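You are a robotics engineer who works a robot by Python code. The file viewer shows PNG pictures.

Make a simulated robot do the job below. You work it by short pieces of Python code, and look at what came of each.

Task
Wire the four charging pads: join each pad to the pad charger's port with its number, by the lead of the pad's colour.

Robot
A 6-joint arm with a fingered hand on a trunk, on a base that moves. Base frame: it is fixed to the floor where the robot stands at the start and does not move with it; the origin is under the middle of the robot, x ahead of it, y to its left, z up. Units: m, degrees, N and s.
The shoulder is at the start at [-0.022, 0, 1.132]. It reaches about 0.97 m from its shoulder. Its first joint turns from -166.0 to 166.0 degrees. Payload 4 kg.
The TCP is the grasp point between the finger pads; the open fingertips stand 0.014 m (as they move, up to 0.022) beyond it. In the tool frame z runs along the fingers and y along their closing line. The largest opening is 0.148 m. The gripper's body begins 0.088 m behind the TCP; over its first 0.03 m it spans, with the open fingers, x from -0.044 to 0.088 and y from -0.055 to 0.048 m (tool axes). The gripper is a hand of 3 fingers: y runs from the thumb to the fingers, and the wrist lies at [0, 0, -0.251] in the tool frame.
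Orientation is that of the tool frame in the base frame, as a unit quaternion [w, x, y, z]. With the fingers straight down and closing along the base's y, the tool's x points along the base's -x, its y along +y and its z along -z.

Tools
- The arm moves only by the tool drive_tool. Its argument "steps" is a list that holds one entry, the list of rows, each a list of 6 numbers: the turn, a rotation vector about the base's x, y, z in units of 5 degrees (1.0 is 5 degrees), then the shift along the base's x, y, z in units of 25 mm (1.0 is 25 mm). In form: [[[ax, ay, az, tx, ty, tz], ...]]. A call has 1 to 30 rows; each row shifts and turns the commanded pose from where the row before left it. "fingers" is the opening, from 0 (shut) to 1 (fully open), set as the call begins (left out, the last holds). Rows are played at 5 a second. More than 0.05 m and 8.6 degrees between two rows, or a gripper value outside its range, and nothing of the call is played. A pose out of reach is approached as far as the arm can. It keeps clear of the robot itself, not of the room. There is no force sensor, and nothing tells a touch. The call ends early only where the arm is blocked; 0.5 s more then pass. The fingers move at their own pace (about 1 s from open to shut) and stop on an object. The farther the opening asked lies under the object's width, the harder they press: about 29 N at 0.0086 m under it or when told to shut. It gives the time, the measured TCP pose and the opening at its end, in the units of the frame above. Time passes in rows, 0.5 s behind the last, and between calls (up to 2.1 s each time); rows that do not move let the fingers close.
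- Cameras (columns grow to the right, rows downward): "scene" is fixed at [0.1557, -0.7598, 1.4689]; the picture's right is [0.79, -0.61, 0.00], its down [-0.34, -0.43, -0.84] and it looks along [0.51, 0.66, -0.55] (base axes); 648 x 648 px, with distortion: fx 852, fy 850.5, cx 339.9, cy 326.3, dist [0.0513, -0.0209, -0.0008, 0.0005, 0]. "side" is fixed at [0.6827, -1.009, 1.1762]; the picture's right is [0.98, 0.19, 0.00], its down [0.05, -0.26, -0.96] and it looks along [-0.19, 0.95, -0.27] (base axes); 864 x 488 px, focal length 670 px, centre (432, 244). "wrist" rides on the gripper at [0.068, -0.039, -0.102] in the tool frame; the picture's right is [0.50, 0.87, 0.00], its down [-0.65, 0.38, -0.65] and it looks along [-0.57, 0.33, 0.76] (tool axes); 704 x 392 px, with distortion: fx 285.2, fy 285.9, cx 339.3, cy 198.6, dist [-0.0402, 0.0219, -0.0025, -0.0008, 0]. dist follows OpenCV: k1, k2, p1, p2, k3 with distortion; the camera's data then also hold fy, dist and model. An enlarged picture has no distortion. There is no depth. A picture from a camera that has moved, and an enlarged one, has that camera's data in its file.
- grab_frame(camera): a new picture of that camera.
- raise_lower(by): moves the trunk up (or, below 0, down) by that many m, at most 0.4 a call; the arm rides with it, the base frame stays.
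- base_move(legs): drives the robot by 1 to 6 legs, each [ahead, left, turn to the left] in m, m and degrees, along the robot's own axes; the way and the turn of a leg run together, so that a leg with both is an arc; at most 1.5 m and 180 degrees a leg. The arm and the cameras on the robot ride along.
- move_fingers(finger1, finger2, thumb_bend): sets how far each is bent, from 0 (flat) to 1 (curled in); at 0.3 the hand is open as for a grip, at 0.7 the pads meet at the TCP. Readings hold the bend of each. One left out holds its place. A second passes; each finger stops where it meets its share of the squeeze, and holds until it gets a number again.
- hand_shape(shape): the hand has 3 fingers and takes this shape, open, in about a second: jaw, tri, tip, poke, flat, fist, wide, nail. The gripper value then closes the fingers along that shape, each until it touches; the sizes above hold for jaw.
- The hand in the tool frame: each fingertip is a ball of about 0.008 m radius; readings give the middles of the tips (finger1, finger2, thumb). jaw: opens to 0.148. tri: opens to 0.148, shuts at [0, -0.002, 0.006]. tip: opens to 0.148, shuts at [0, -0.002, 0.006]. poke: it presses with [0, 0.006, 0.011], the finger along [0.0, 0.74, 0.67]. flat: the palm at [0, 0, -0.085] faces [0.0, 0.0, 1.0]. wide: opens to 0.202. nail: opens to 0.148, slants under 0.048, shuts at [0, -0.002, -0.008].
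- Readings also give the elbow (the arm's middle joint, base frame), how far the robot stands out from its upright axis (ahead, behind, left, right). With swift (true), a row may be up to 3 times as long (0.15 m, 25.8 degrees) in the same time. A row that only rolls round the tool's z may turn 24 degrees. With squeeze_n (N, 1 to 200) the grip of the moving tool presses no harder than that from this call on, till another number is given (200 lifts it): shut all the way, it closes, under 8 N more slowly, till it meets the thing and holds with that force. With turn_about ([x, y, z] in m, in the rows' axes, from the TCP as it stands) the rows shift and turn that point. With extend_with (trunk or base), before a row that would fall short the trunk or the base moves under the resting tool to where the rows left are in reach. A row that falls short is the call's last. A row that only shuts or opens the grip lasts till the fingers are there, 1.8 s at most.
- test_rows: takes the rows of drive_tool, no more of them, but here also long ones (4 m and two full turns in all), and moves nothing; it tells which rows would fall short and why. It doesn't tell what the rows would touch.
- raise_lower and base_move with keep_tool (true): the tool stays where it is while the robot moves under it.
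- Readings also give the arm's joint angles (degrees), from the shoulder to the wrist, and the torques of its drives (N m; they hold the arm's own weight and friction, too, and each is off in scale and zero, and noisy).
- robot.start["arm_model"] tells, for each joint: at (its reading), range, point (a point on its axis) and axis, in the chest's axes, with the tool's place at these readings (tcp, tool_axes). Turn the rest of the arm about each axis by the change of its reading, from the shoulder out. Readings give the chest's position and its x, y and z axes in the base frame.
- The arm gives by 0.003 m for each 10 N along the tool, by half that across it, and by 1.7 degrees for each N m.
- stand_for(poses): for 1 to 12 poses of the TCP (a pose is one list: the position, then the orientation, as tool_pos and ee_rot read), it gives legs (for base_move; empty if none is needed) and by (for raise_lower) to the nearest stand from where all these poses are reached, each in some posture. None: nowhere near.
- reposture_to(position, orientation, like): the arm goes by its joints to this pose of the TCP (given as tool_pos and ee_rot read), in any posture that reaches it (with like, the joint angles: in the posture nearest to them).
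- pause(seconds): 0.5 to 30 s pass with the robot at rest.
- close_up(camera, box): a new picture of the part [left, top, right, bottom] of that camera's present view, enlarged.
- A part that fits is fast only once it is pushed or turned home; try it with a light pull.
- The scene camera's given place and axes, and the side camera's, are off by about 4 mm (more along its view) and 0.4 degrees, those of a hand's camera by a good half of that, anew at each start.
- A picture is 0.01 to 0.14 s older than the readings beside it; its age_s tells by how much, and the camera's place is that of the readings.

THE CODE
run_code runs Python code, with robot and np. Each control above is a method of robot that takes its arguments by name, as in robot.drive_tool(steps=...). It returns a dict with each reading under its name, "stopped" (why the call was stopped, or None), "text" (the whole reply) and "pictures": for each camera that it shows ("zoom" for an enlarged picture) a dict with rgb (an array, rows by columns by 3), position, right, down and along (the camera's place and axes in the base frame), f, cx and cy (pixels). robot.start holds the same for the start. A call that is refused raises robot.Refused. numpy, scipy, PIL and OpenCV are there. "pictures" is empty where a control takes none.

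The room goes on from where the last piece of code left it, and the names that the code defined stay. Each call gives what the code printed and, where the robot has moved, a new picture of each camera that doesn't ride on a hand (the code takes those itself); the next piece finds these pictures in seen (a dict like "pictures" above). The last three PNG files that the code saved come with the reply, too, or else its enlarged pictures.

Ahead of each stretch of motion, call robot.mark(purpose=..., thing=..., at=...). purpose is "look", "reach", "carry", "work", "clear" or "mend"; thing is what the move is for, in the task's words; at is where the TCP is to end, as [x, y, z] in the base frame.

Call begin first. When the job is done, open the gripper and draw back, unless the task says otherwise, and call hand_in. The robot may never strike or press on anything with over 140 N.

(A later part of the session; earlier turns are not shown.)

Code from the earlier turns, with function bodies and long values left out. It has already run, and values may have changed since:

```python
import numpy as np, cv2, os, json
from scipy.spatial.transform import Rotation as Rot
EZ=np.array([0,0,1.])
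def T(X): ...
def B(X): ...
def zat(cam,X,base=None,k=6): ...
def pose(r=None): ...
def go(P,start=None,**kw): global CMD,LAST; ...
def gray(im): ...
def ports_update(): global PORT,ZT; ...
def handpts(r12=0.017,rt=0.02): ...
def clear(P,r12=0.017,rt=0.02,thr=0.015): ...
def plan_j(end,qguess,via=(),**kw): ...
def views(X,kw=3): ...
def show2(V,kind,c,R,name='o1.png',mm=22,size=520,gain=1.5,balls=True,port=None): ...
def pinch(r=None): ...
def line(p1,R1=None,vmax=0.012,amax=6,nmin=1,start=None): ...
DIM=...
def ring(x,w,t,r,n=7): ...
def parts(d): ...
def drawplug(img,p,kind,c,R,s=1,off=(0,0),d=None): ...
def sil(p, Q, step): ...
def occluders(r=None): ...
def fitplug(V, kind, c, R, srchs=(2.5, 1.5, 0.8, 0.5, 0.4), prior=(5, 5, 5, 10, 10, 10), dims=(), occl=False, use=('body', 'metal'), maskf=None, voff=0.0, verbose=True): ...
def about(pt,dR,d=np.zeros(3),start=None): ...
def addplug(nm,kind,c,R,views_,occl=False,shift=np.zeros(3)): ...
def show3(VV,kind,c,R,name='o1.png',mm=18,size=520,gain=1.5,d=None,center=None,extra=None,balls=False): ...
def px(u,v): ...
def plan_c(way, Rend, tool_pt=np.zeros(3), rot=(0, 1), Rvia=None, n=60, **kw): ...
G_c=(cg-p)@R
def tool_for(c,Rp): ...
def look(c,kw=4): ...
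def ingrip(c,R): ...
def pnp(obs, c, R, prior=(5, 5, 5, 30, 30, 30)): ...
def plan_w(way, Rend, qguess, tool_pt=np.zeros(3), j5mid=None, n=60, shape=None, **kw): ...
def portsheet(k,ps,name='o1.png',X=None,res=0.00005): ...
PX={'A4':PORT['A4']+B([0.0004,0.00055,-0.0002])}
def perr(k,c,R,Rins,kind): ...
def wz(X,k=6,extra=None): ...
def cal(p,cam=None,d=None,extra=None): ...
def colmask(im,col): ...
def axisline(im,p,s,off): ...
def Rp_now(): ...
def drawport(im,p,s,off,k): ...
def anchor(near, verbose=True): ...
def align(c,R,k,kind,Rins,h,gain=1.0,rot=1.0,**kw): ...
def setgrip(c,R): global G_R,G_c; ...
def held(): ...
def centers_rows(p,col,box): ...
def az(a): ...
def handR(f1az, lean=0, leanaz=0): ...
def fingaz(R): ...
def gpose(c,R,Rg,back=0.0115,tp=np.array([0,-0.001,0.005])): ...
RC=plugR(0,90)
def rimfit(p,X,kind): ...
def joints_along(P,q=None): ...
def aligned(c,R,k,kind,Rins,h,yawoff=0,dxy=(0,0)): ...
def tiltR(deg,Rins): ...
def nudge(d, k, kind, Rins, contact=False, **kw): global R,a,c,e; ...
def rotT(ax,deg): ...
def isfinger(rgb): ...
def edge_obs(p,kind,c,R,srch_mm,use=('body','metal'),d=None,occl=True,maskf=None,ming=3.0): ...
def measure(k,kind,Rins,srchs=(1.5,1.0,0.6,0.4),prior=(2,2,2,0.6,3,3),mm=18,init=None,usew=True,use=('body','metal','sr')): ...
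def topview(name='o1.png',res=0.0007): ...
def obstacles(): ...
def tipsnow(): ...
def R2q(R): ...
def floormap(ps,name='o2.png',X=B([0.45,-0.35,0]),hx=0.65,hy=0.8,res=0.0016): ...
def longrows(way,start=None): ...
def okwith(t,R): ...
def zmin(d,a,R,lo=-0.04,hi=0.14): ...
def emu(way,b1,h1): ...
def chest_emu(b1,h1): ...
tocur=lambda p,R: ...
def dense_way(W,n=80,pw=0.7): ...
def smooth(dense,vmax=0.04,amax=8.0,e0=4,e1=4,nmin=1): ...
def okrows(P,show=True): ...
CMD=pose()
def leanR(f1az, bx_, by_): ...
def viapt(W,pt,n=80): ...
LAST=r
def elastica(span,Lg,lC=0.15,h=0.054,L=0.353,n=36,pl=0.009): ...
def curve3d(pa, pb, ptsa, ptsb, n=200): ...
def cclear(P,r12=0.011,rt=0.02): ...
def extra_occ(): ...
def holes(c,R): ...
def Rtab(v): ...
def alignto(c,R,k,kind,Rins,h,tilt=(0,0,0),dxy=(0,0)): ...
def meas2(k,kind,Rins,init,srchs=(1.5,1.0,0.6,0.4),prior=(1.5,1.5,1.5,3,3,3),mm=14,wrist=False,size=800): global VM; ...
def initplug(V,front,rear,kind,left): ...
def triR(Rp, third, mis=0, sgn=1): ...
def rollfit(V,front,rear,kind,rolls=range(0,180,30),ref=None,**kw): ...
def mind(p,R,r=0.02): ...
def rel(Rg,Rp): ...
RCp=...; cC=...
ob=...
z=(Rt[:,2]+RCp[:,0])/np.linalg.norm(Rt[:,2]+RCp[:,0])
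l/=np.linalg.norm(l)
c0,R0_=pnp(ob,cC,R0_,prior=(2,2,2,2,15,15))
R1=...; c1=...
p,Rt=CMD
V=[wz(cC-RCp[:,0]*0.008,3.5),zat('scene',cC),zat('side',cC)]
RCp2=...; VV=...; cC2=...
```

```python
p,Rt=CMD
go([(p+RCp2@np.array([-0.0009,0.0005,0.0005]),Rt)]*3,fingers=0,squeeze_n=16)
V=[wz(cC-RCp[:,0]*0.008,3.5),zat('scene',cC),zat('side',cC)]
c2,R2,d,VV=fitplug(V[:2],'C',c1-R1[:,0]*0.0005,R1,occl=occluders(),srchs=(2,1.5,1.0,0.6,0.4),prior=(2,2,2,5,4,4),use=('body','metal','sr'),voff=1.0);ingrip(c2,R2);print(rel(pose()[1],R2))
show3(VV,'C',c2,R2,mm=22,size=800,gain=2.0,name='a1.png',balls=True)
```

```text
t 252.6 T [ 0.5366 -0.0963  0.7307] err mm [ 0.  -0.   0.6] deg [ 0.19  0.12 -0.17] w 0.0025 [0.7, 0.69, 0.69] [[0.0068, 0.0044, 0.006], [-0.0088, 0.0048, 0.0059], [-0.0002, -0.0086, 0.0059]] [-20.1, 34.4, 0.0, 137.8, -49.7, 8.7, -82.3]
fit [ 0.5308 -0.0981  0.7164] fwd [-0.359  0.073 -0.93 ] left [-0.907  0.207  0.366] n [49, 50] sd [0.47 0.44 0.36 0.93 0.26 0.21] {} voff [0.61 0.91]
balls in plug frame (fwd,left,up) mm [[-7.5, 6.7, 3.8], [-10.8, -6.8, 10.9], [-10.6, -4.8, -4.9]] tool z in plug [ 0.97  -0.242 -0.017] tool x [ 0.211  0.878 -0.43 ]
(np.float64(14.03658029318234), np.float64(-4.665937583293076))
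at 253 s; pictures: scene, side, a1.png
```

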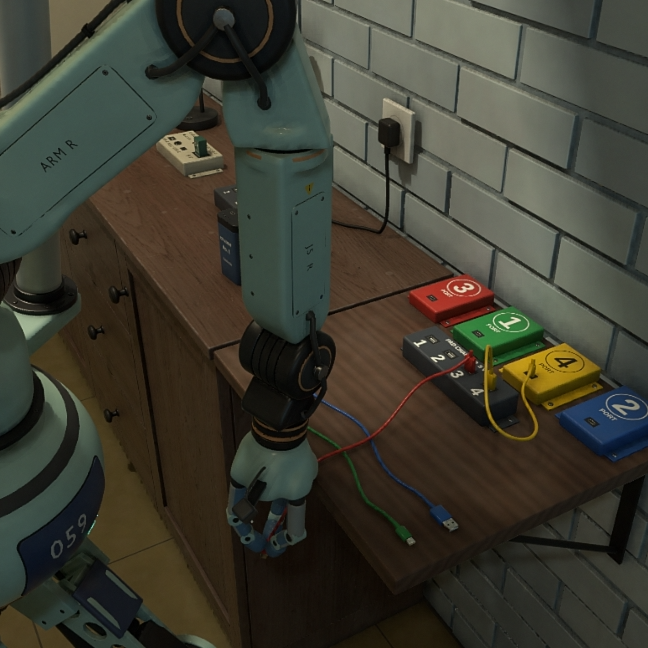

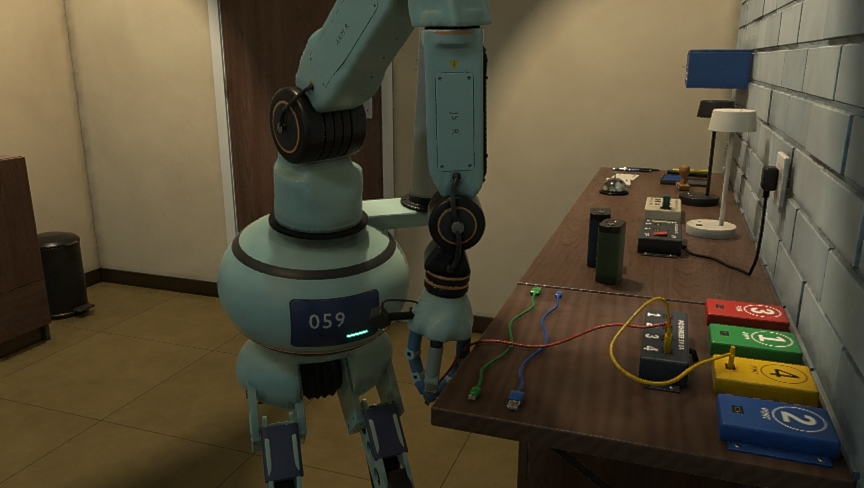

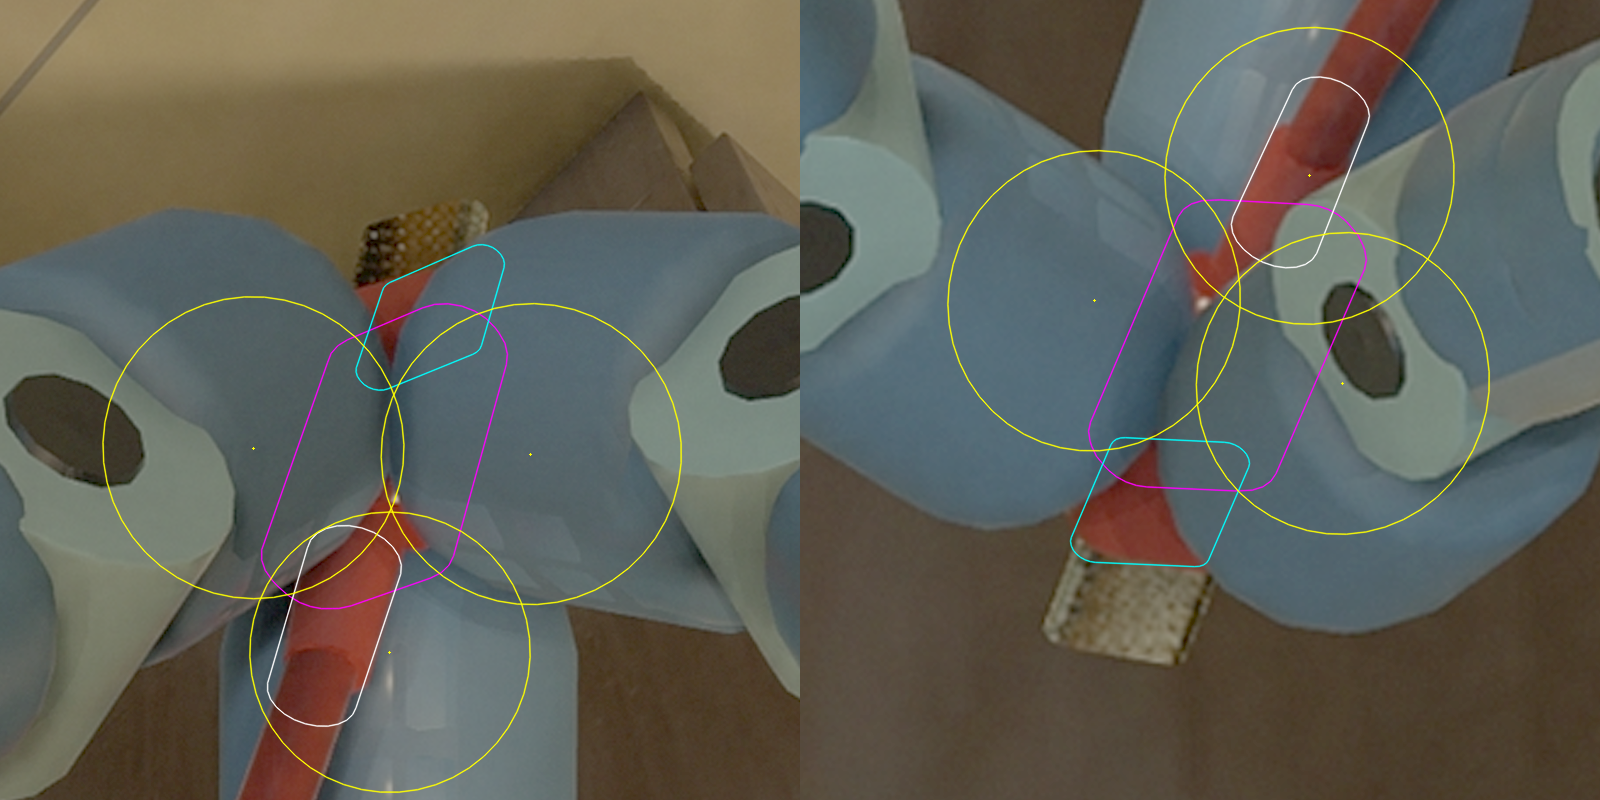

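```python
Vg=V
ob=[((-0.0245,0,0),px(322,672)),((-0.0245,0,0),px(1322,145)),((0.007,0,0),px(1113,645)),((0.007,0,0),px(428,218)),((0.007,0.0038,0),px(1046,628)),((0.007,-0.0038,0),px(1184,657))]
c0,R0_=pnp(ob,c2+R2[:,0]*0.005,R1,prior=(2,2,2,8,10,10))
c2,R2,d,VV=fitplug(V[:2],'C',c0,R0_,occl=occluders(),srchs=(0.8,0.6,0.4),prior=(1,1,1,5,3,3),use=('body','metal','sr'),voff=1.0);ingrip(c2,R2);print(rel(pose()[1],R2))
show3(VV,'C',c2,R2,mm=22,size=800,gain=2.0,name='a1.png',balls=True)
```

```text
pnp [ 0.5294 -0.0988  0.712 ] fwd [-0.5022 -0.1048 -0.8584] top [ 0.2281  0.9414 -0.2484] res mm [ 0.6 -0.3  0.5  0.2  0.4 -0.4  0.6 -1.   0.6 -0.2 -0.1 -0.3]
fit [ 0.5306 -0.0986  0.7119] fwd [-0.473 -0.091 -0.876] left [-0.875  0.168  0.455] n [51, 63] sd [0.31 0.3  0.37 0.72 0.29 0.2 ] {} voff [-0.71  0.39]
balls in plug frame (fwd,left,up) mm [[-11.5, 9.2, 2.6], [-17.3, -4.1, 8.3], [-13.9, -1.6, -7.1]] tool z in plug [ 0.931 -0.334  0.148] tool x [ 0.365  0.866 -0.341]
(np.float64(21.434154749862618), np.float64(-8.35779555672934))
at 253 s; pictures: a1.png
```

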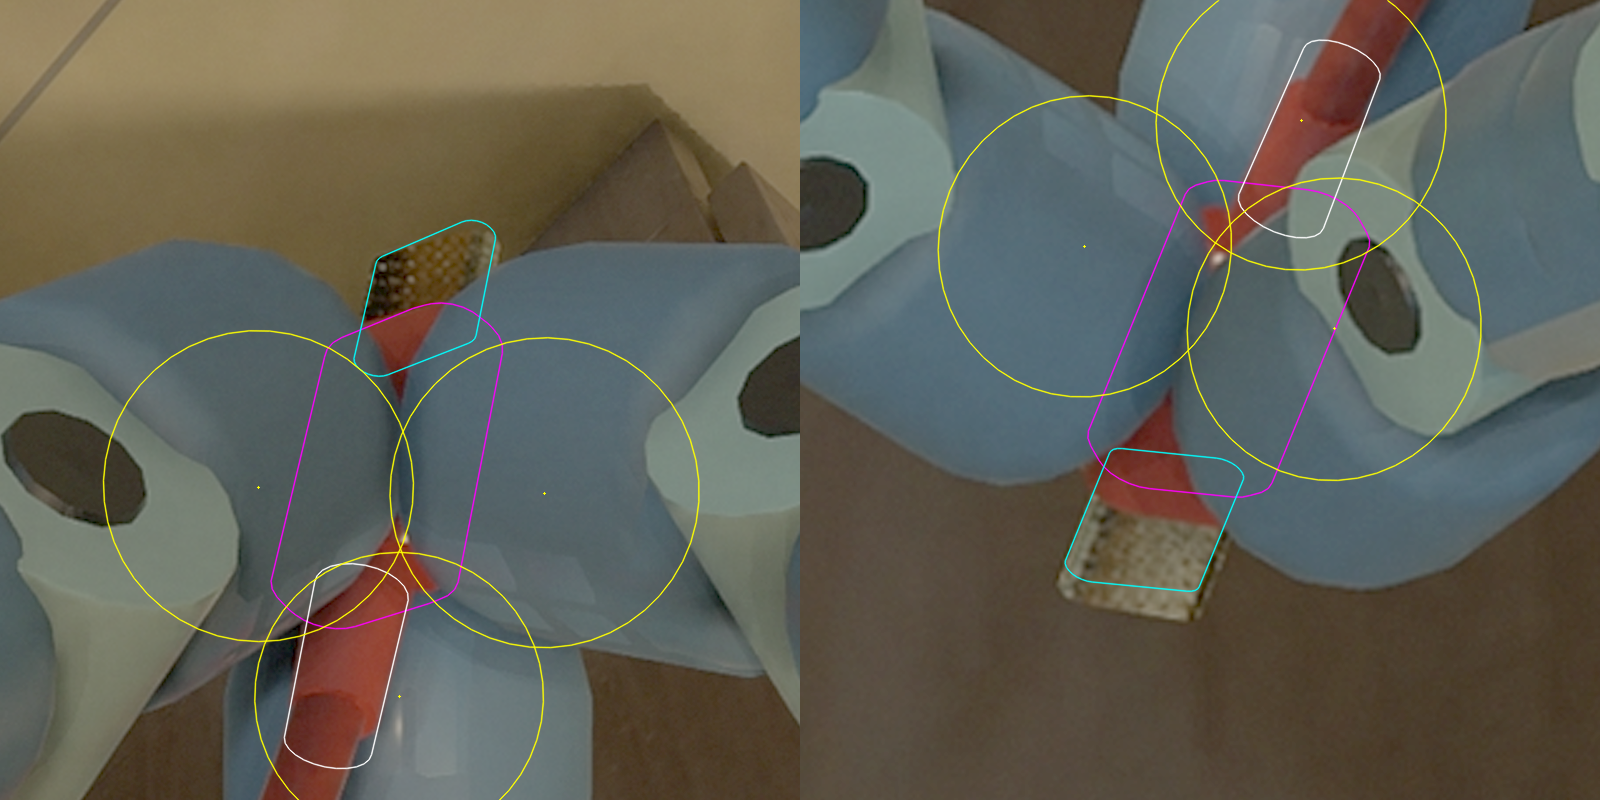

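```python
ERR=pose()[0]-CMD[0]
p,Rt=pose();z=R2[:,0]*0.85+Rt[:,2]*0.15;z/=np.linalg.norm(z);l=Rt@np.array([0.866,0.5,0]);l-=z*(l@z);l/=np.linalg.norm(l);Rp=np.stack([z,l,np.cross(z,l)],1)
setgrip(c2-ERR,Rp)
hov=PX['Cred']+EZ*(0.007+0.010);tp=tool_for(hov,RC);print(fingaz(tp[1]),T(tp[1][:,2]))
W=[(B([0.522,-0.092,0.79]),handR(163,5,0)),(B([0.555,-0.05,0.868]),handR(138,3,-60)),(B([0.67,0.04,0.895]),handR(98,12,-135)),(B([0.80,0.115,0.885]),handR(78,18,-150)),(B([0.89,0.127,0.858]),handR(85,18,-110)),(hov,tp[1])]
P=smooth(viapt(W,G_c,120),vmax=0.028,amax=8,e0=2,e1=3);okrows(P);clear(P,0.009,0.009,thr=0.02);cclear(P,0.009,0.009)
robot.mark(purpose='carry',thing='red lead: small plug to the red pad',at=list(map(float,tp[0])))
go(P)
c,R=held();V=[zat('scene',c),zat('side',c),wz(c,3.5,anchor(PX['Cred']))]
show3(V,'C',c,R,mm=22,size=620,center=c,gain=1.9,extra=lambda im,p,s,off:drawport(im,p,s,off,'Cred'),name='a1.png')
```

```text
[90, -27, -148] [ 0.1702 -0.2644 -0.9493]
28 joints min [ -63.    3.   80.  -49.    9. -110.    0.] max [-20.  45. 145.  16.  49.   5.   0.] step 12.0 every row is in reach
clear: {'table/f2prox': (8.5, 0), 'table/f2mid': (9.4, 0), 'table/palm': (17.1, 0)}
cords: {'yellow': (np.float64(139.2), 'palm', 21)}
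t 258.5 T [0.9162 0.1262 0.8595] err mm [1.5 0.6 0.9] deg [ 0.06 -0.54  0.11] w 0.0001 [0.71, 0.69, 0.7] [[0.0048, 0.0028, 0.0054], [-0.0082, 0.0068, 0.0069], [-0.0002, -0.0086, 0.0059]] [-63.3, 45.2, 0.0, 81.0, -35.5, 48.4, 5.5]
anchor ['d1'] [-0.16 -0.48 -0.39 -0.39  0.33 -0.23] res 0.01
at 259 s; pictures: scene, side, a1.png
```

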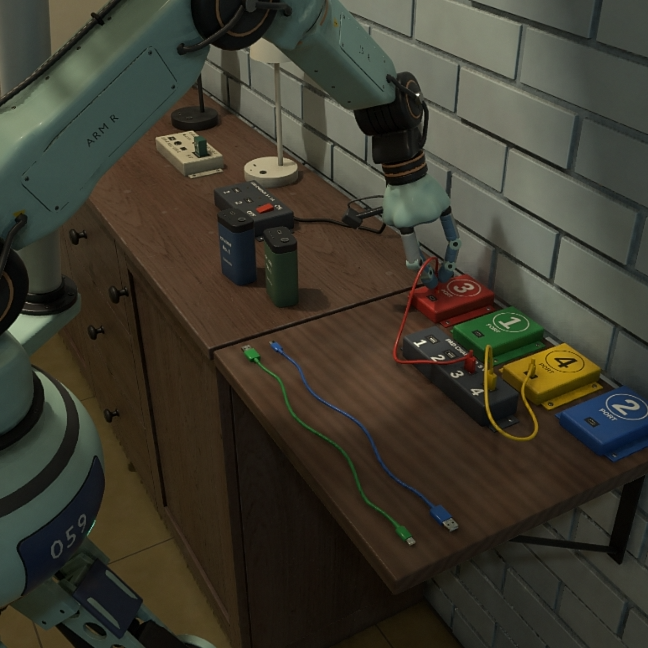

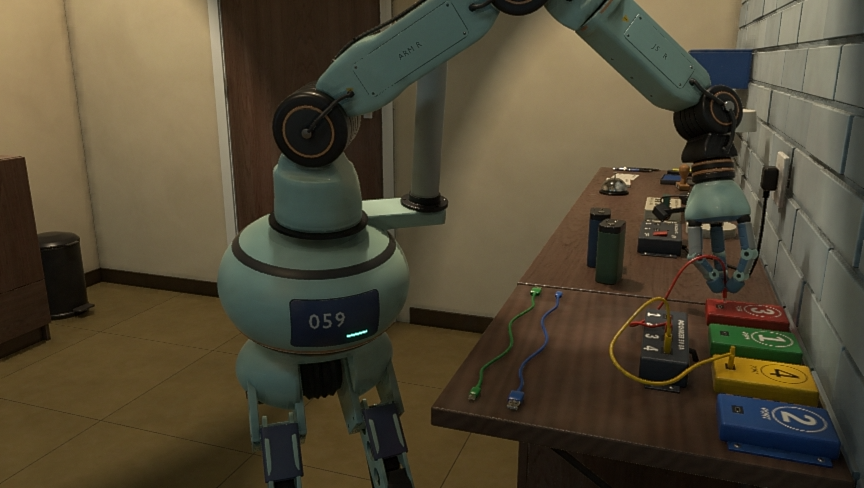

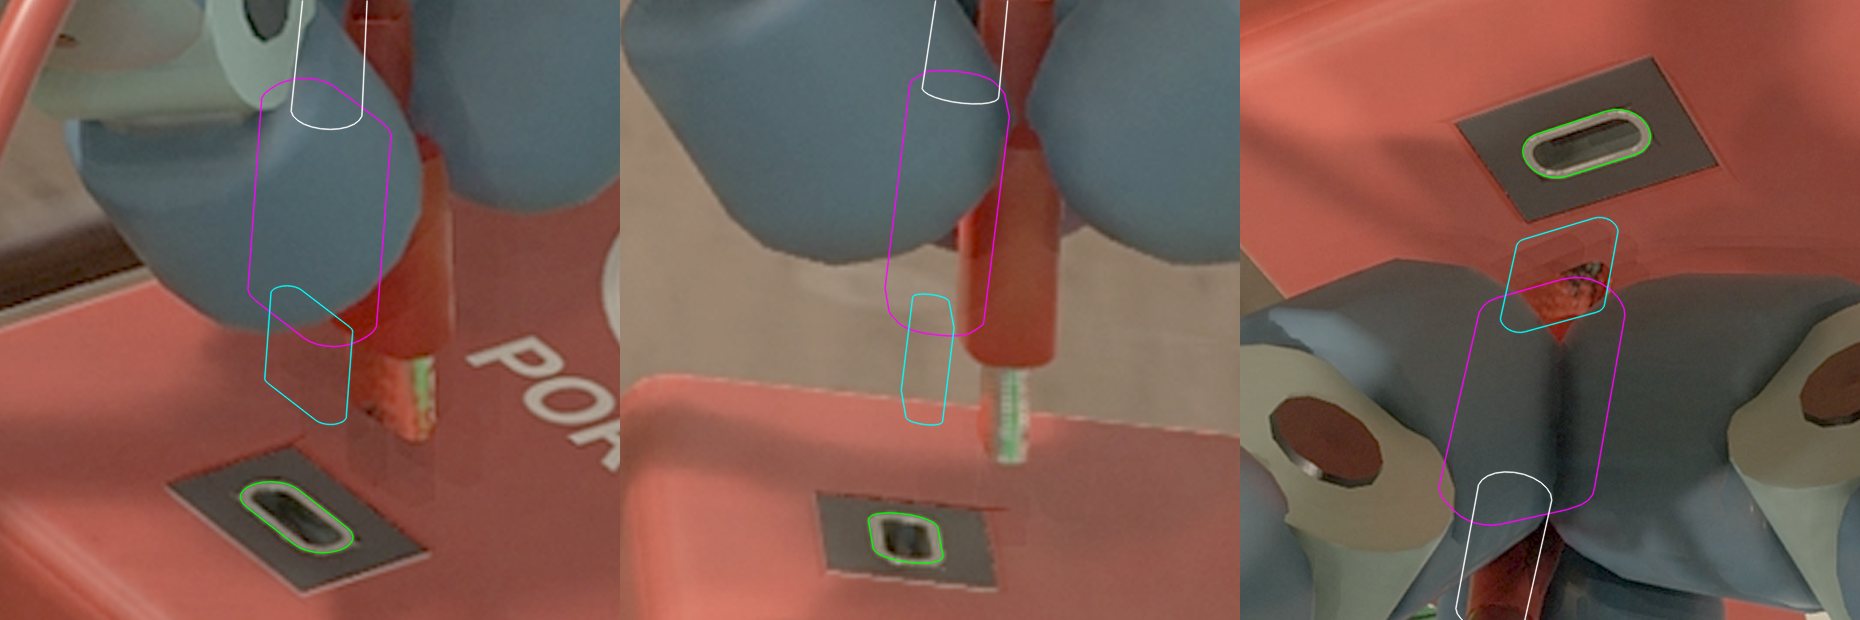

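```python
Vh=V
c0,R0_=c+B([0.006,-0.001,-0.002]),Rtab((0,-3,0))@R
ob=[((0.007,-0.0036,0),px(421,436)),((0.007,-0.0036,0),px(1012,460)),((0,-0.0036,0),px(420,355)),((0,-0.0036,0),px(1013,367)),((-0.0165,-0.005,0),px(430,150)),((-0.0165,-0.005,0),px(1021,147)),((0.007,0.003,0),px(1593,262))]
c0,R0_=pnp(ob,c0,R0_,prior=(2,2,2,3,10,10))
c,R,d,VV=fitplug(V,'C',c0,R0_,occl=occluders(),srchs=(0.8,0.6,0.4),prior=(1,1,1,3,3,3),use=('body','metal','sr'));ingrip(c,R);e,a=perr('Cred',c,R,RC,'C');print(rel(pose()[1],R))
show3(V,'C',c,R,mm=15,size=620,center=c-R[:,0]*0.002,gain=1.9,extra=lambda im,p,s,off:drawport(im,p,s,off,'Cred'),name='a1.png')
show3(V,None,c,R,mm=9,size=620,center=c+R[:,0]*0.002,gain=1.9,name='a2.png')
```

```text
pnp [0.9194 0.1198 0.8374] fwd [ 0.0613 -0.0738 -0.9954] top [0.9957 0.0742 0.0558] res mm [ 0.1  0.1 -0.4  0.3  0.  -0.2 -0.1  0.  -0.2  0.3  0.3 -0.2  0.2  0.4]
fit [0.9194 0.1197 0.8377] fwd [ 0.07  -0.082 -0.994] left [-0.022  0.996 -0.083] n [108, 106, 50] sd [0.02 0.03 0.01 0.28 0.07 0.1 ] {} voff [-0.  0.  0.  0.]
balls in plug frame (fwd,left,up) mm [[-16.1, 9.1, -0.9], [-17.4, -0.1, 9.1], [-16.7, -0.9, -8.2]] tool z in plug [ 0.976 -0.187  0.107] tool x [ 0.216  0.844 -0.491]
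tip minus port mm [ 5.14 -3.61  8.8 ] turn off deg [-4.7 -4.   1.4]
(np.float64(12.46112060318074), np.float64(0.17077948158243572))
at 259 s; pictures: a1.png, a2.png
```

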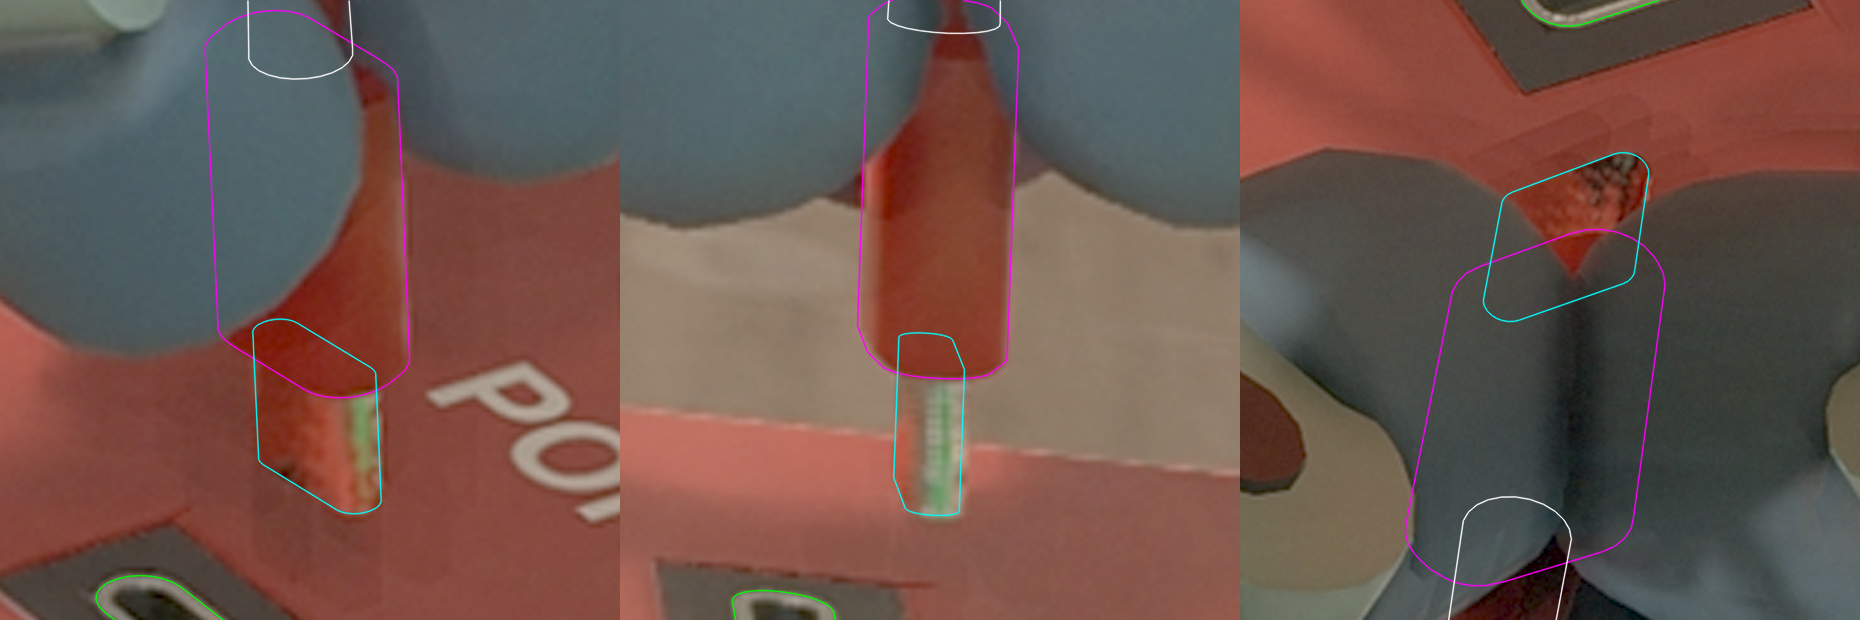

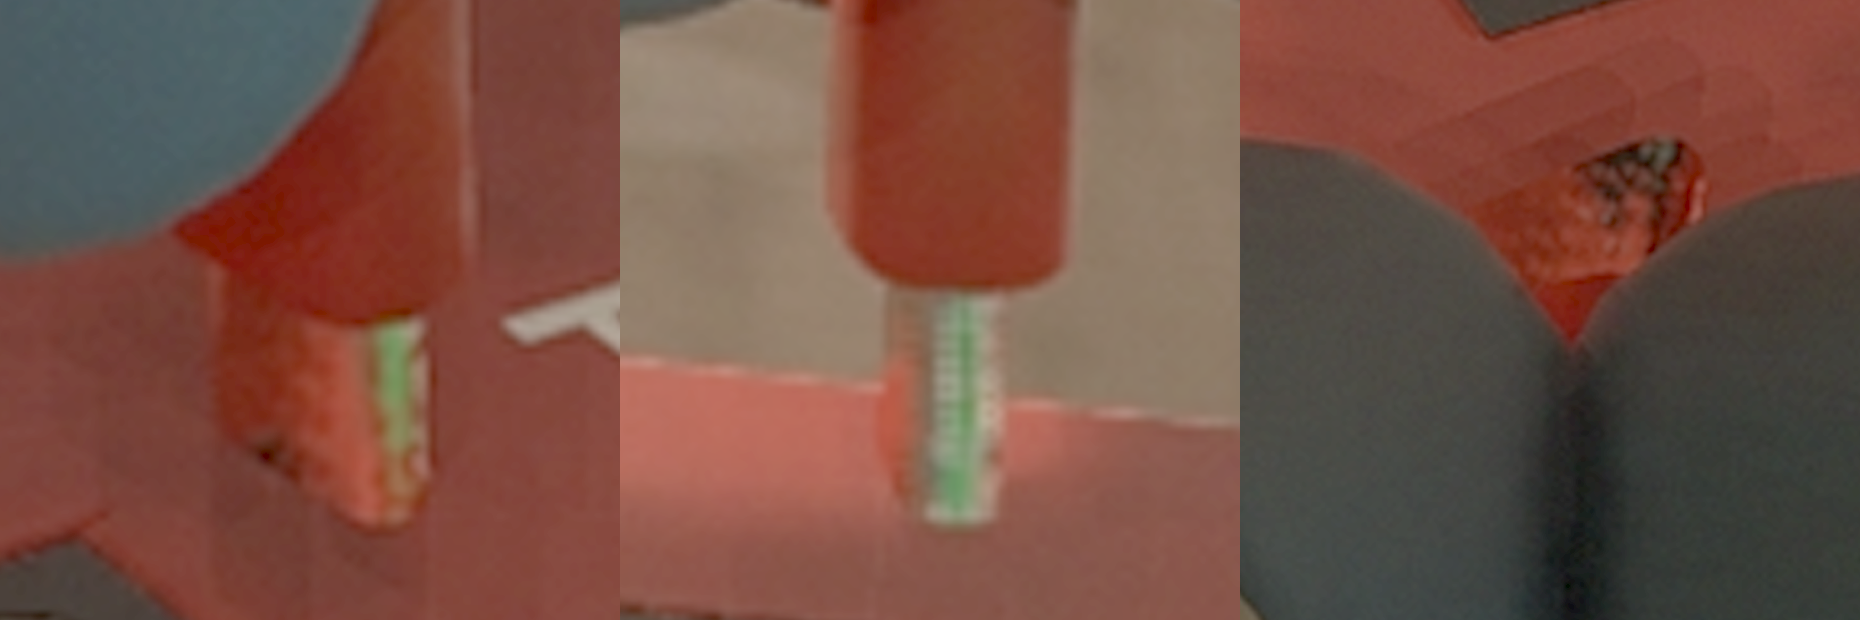

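```python
def alignto2(c,R,k,kind,Rins,h,tilt=(0,0,0),dxy=(0,0),n=3):
    tip=c+R[:,0]*DIM[kind]['ml'];dR=Rtab(tilt)@Rins@R.T;d=PX[k]+EZ*h-tip+B([dxy[0],dxy[1],0]);dz=EZ*d[2];out=[]
    for i in range(1,n+1):
        a_=min(1,i/(n-0.7));out.append(about(tip,Rot.from_rotvec(Rot.from_matrix(dR).as_rotvec()*a_).as_matrix(),(d-dz)*a_+dz*i/n))
    return out,(tip+d-dR@R[:,0]*DIM[kind]['ml'],dR@R)
def meas3(k,kind,Rins,init,srchs=(1.5,1.0,0.6,0.4),prior=(1.5,1.5,1.5,2,3,3),mm=12,usew=True):
    global VM
    c,R=init;X=PX[k]+EZ*0.006
    V=[zat('scene',X),zat('side',X),wz(X,4,anchor(PX[k],verbose=False))];VM=V
    occ=np.r_[occluders(),extra_occ()]
    c1,R1,d,VV=fitplug(V if usew else V[:2],kind,c,R,occl=occ,srchs=srchs,prior=prior,use=('body','metal'),maskf=lambda X:X[2]>PX[k][2]+0.0008);ingrip(c1,R1);e,a=perr(k,c1,R1,Rins,kind)
    show3(V,kind,c1,R1,mm=mm,size=620,center=X,gain=2.0,name='a1.png',extra=lambda im,p,s,off:(drawport(im,p,s,off,k),holes(c1,R1)(im,p,s,off) if kind=='A' else None))
    show3(V,None,c1,R1,mm=8,size=620,center=PX[k]+EZ*0.003,gain=2.0,name='a2.png')
    return c1,R1,e,a
P,pred=alignto2(c,R,'Cred','C',RC,0.0016,tilt=(-3,0,0),n=4);okrows(P)
robot.mark(purpose='work',thing='red lead: small plug into the red pad',at=list(map(float,P[-1][0]-EZ*0.0085)))
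go(P);tqf=np.array(LAST['joint torques'])
c,R,e,a=meas3('Cred','C',RC,pred)
```

```text
4 joints min [-63.  46.  77. -34.  50.   1.   0.] max [-63.  47.  80. -30.  53.   4.   0.] step 2.0 every row is in reach
t 259.7 T [0.9111 0.1294 0.8524] err mm [-0.5  1.   0.6] deg [-0.1  -0.47  0.28] w 0.0001 [0.71, 0.69, 0.7] [[0.0048, 0.0028, 0.0054], [-0.0082, 0.0068, 0.0069], [-0.0002, -0.0086, 0.0059]] [-62.6, 47.1, 0.0, 77.4, -30.2, 52.0, 1.3]
fit [0.914  0.1225 0.83  ] fwd [ 0.003 -0.069 -0.998] left [ 0.026  0.997 -0.068] n [85, 93, 16] sd [0.03 0.03 0.02 0.31 0.16 0.27] {} voff [ 0. -0. -0. -0.]
balls in plug frame (fwd,left,up) mm [[-16.6, 9.8, -2.5], [-17.8, 0.8, 7.8], [-17.1, -0.5, -9.6]] tool z in plug [ 0.979 -0.171  0.109] tool x [ 0.202  0.832 -0.517]
tip minus port mm [-0.73 -0.78  1.02] turn off deg [-3.9 -0.2 -1.5]
at 260 s; pictures: scene, side, a1.png, a2.png
```

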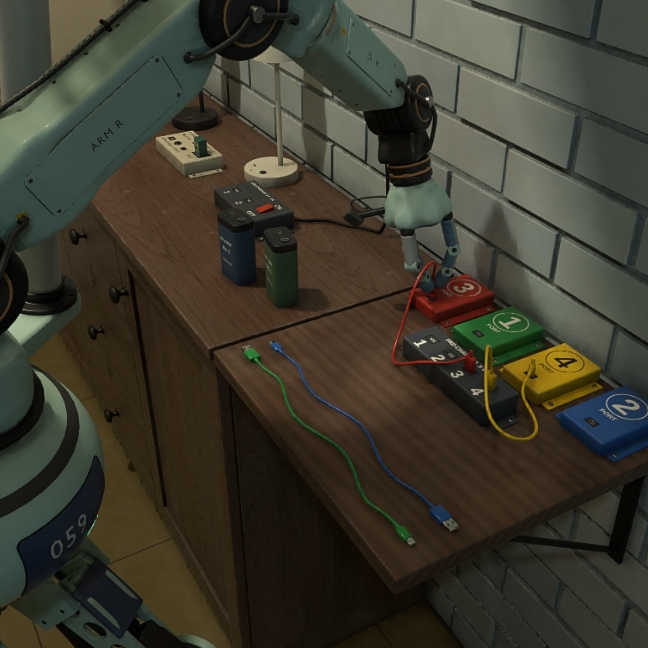

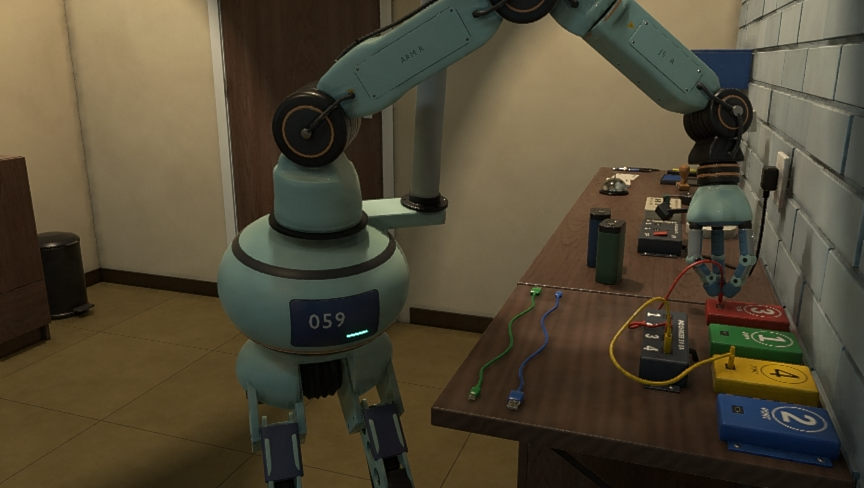

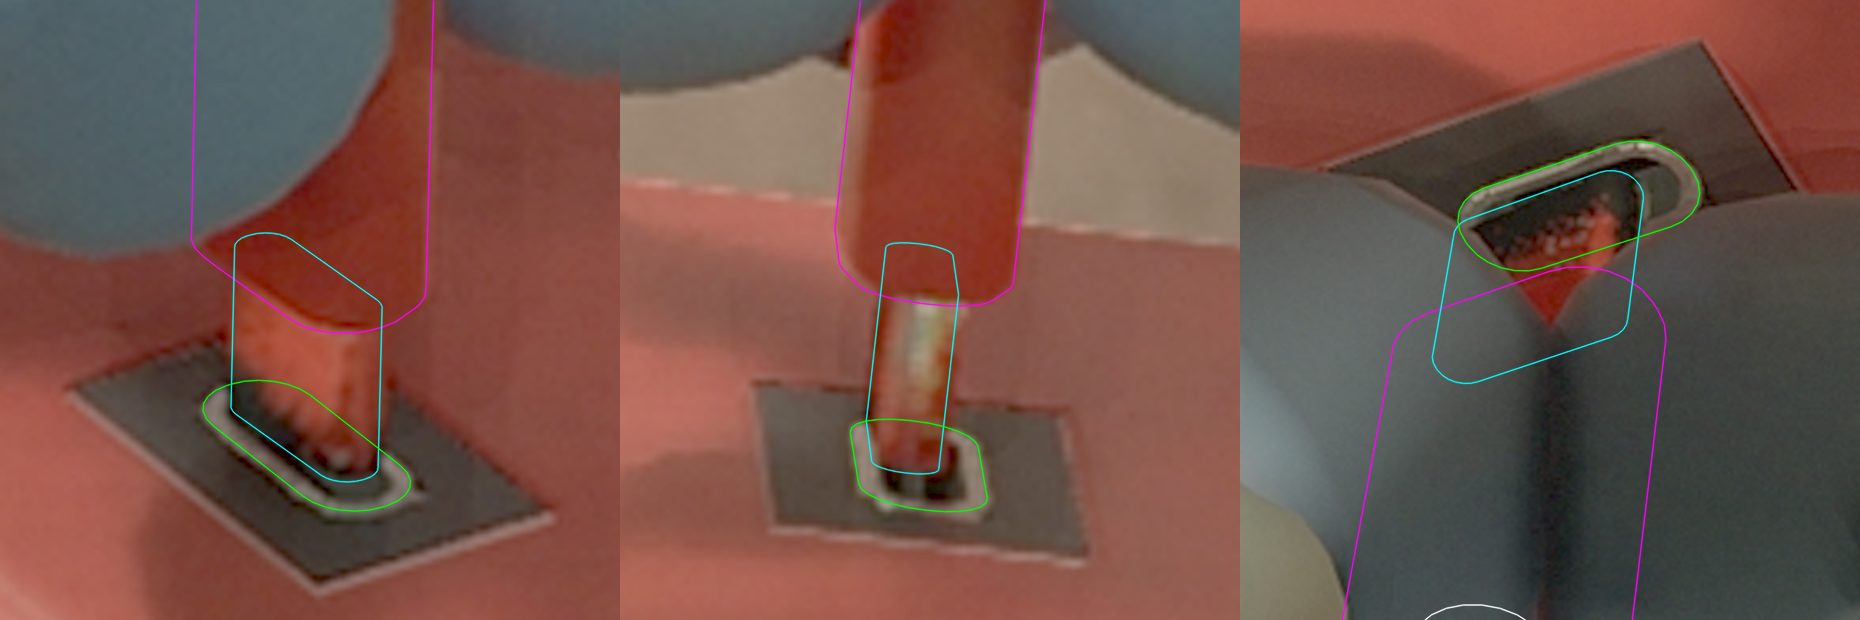

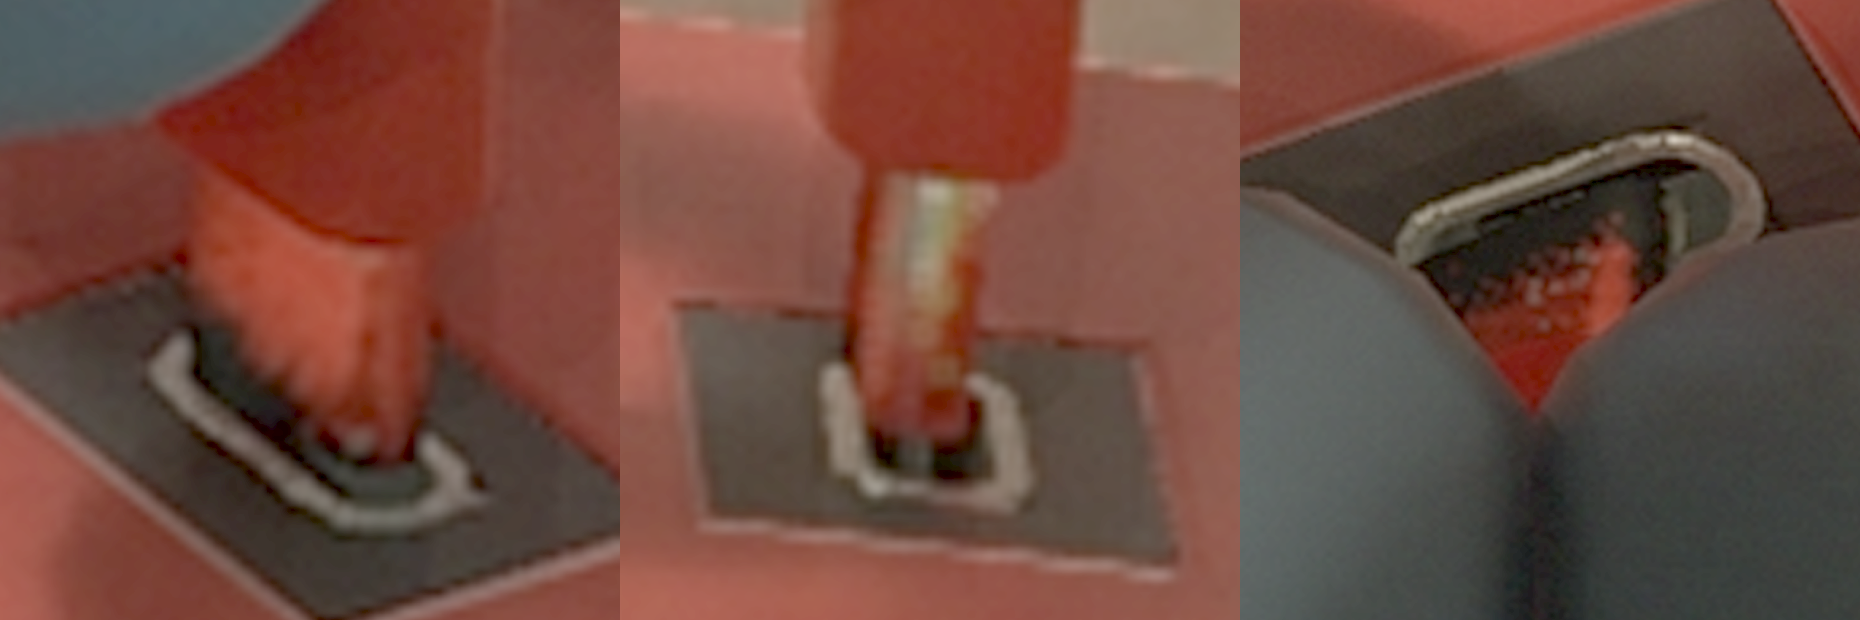

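```python
p,Rt=CMD
r=go([(p+B(np.array(d)/1000),Rt) for d in ((0.6,0.72,0),(0.6,0.72,-1.3),(0.6,0.72,-3.0))]);print(np.array(r['joint torques'])-tqf)
c,R,e,a=meas3('Cred','C',RC,(c+B([0.0006,0.0007,-0.0018]),R),srchs=(1.5,1.0,0.6,0.4))
```

```text
t 260.7 T [0.913  0.1295 0.8495] err mm [0.8 0.4 0.7] deg [-0.1  -0.47  0.28] w 0.0001 [0.71, 0.69, 0.7] [[0.0048, 0.0028, 0.0054], [-0.0082, 0.0068, 0.0069], [0.0005, -0.0079, 0.0065]] [-62.7, 47.5, 0.0, 77.2, -30.3, 52.0, 1.5]
[ 0.34  1.22  0.01  0.84 -0.05 -0.26  0.08]
fit [0.9149 0.1234 0.8282] fwd [ 0.032 -0.077 -0.997] left [ 0.044  0.996 -0.076] n [61, 66, 1] sd [0.04 0.05 0.02 0.33 0.2  0.42] {} voff [ 0. -0. -0. -0.]
balls in plug frame (fwd,left,up) mm [[-15.5, 9.0, -1.2], [-16.3, 0.2, 9.2], [-15.4, -0.5, -7.8]] tool z in plug [ 0.983 -0.162  0.083] tool x [ 0.181  0.824 -0.537]
tip minus port mm [ 0.4   0.09 -0.73] turn off deg [-4.4 -1.9 -2.4]
at 261 s; pictures: scene, side, a1.png, a2.png
```

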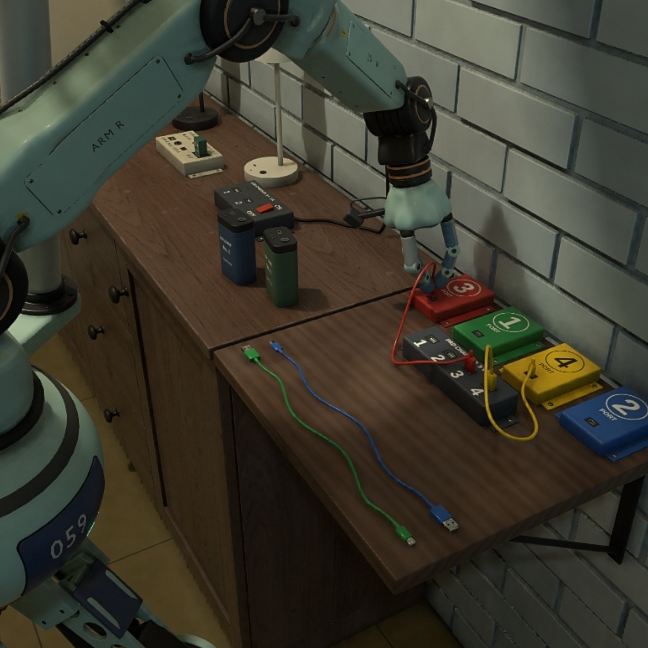

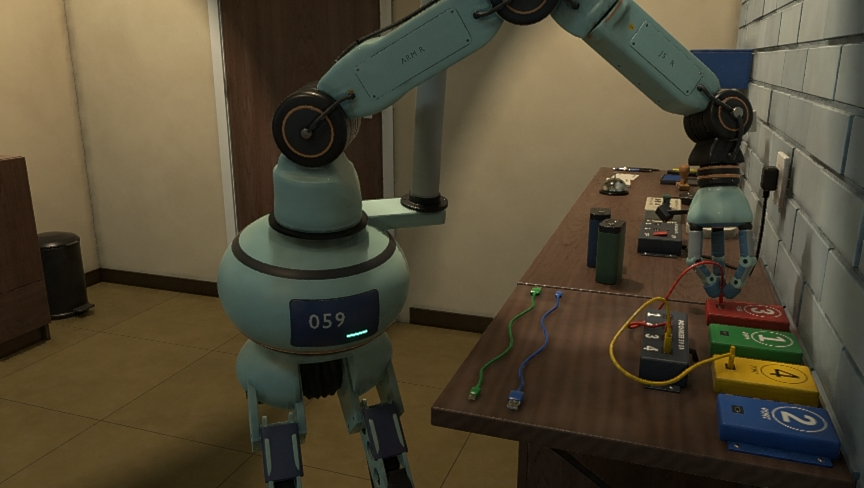

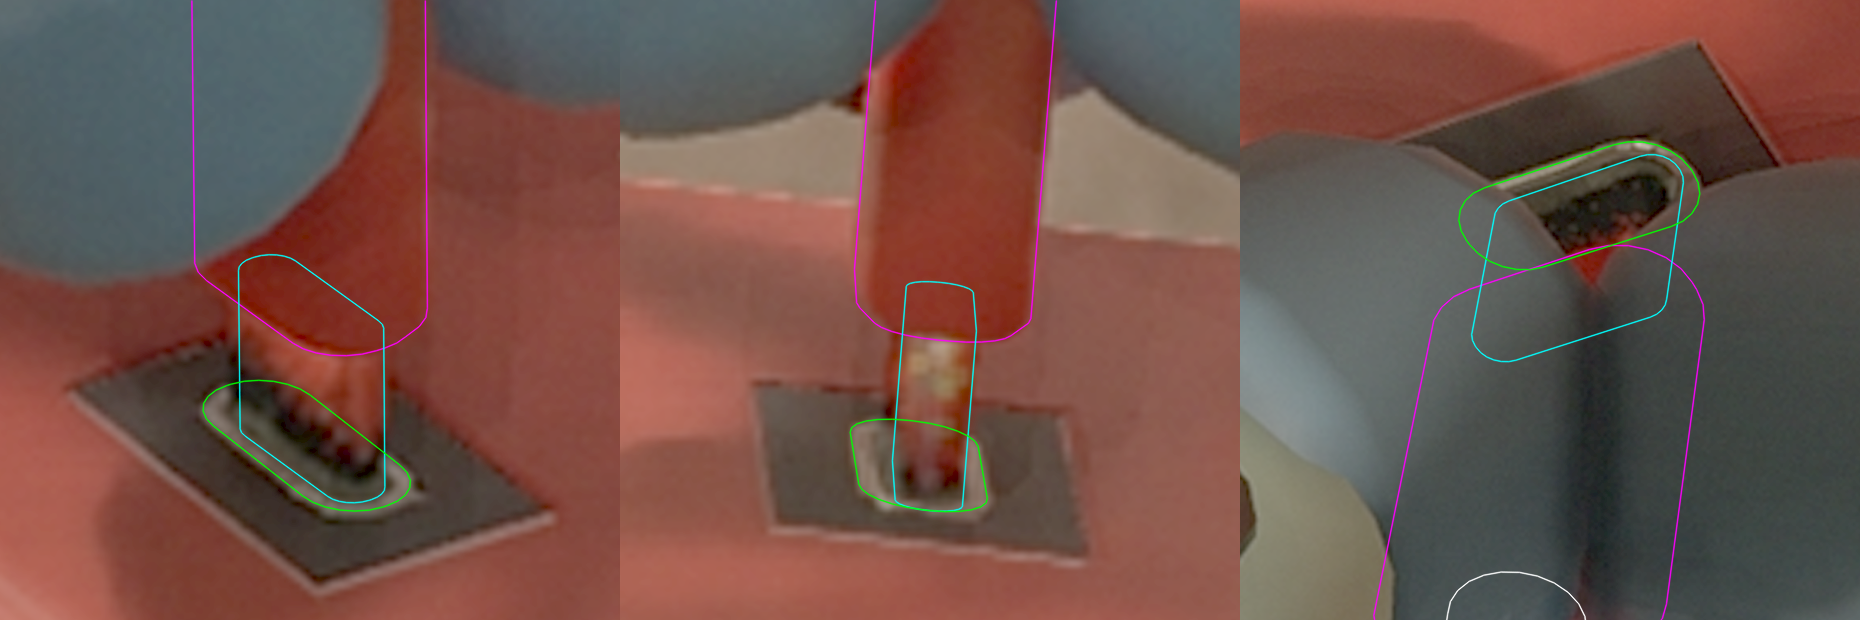

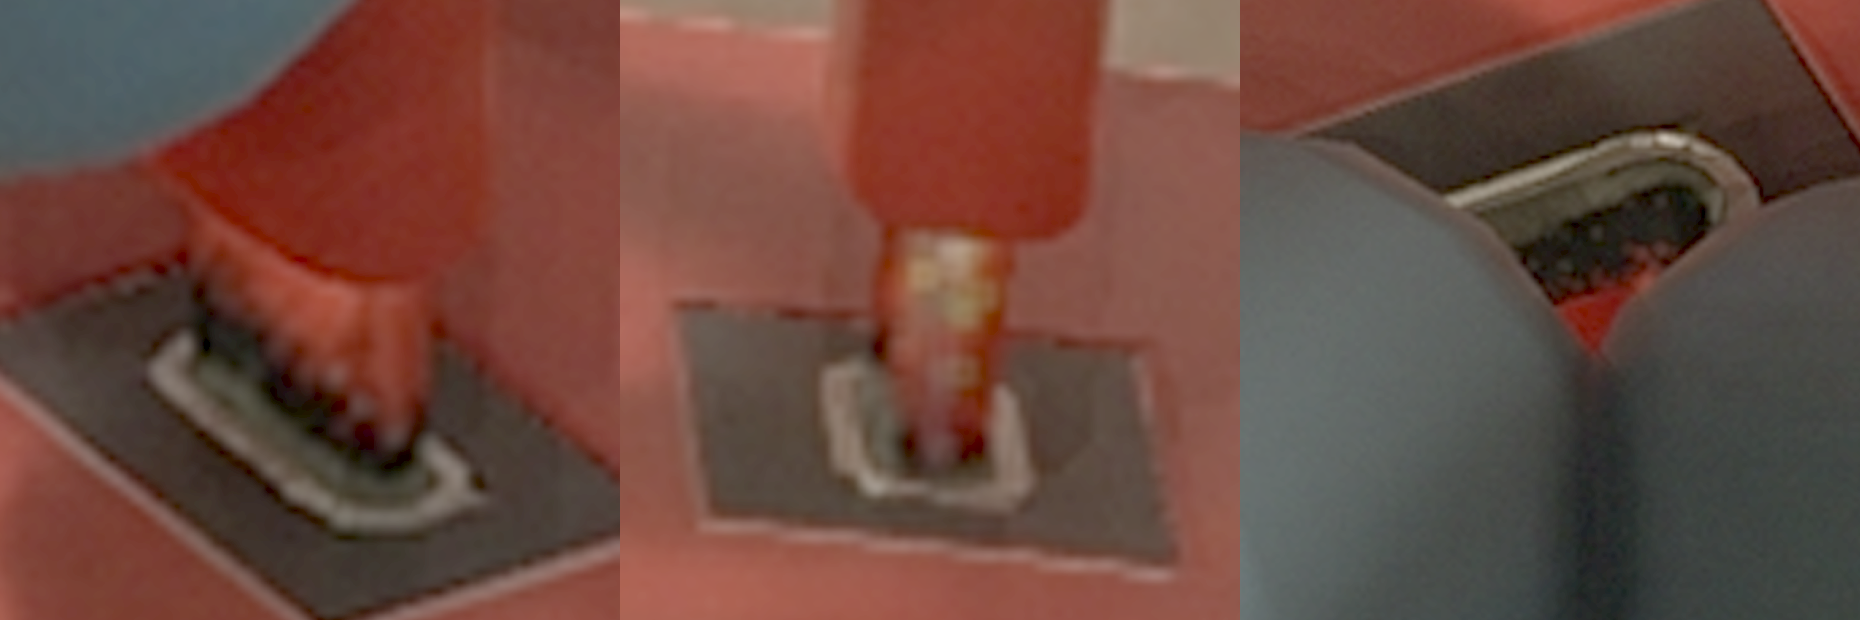

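```python
p,Rt=CMD
r=go([(p+B(np.array(d)/1000),Rt) for d in ((0,-0.4,-1.3),(0,-0.9,-2.8),(0,-1.2,-4.3))]);print(np.array(r['joint torques'])-tqf)
c,R,e,a=meas3('Cred','C',RC,(c+B([-0.0002,-0.0003,-0.0015]),Rtab((-1.5,0,0))@RC),srchs=(2,1.5,1.0,0.6,0.4))
```

```text
t 261.6 T [0.9134 0.1296 0.8485] err mm [1.2 1.7 4. ] deg [-0.14 -0.58  0.2 ] w 0.0001 [0.71, 0.69, 0.7] [[0.0048, 0.0028, 0.0054], [-0.0074, 0.0057, 0.0064], [0.0005, -0.0079, 0.0065]] [-62.6, 47.7, 0.0, 77.2, -30.4, 51.7, 1.6]
[ 0.95  3.76 -0.01  2.71  0.06 -0.1   0.09]
fit [0.9149 0.1229 0.8272] fwd [ 0.028 -0.086 -0.996] left [ 0.039  0.996 -0.085] n [57, 59, 1] sd [0.05 0.06 0.02 0.33 0.22 0.46] {} voff [ 0. -0. -0. -0.]
balls in plug frame (fwd,left,up) mm [[-15.6, 9.4, -0.9], [-16.7, 0.7, 8.1], [-15.4, -0.1, -7.5]] tool z in plug [ 0.984 -0.154  0.087] tool x [ 0.176  0.829 -0.531]
tip minus port mm [ 0.39 -0.47 -1.68] turn off deg [-4.9 -1.7 -2.2]
at 262 s; pictures: scene, side, a1.png, a2.png
```

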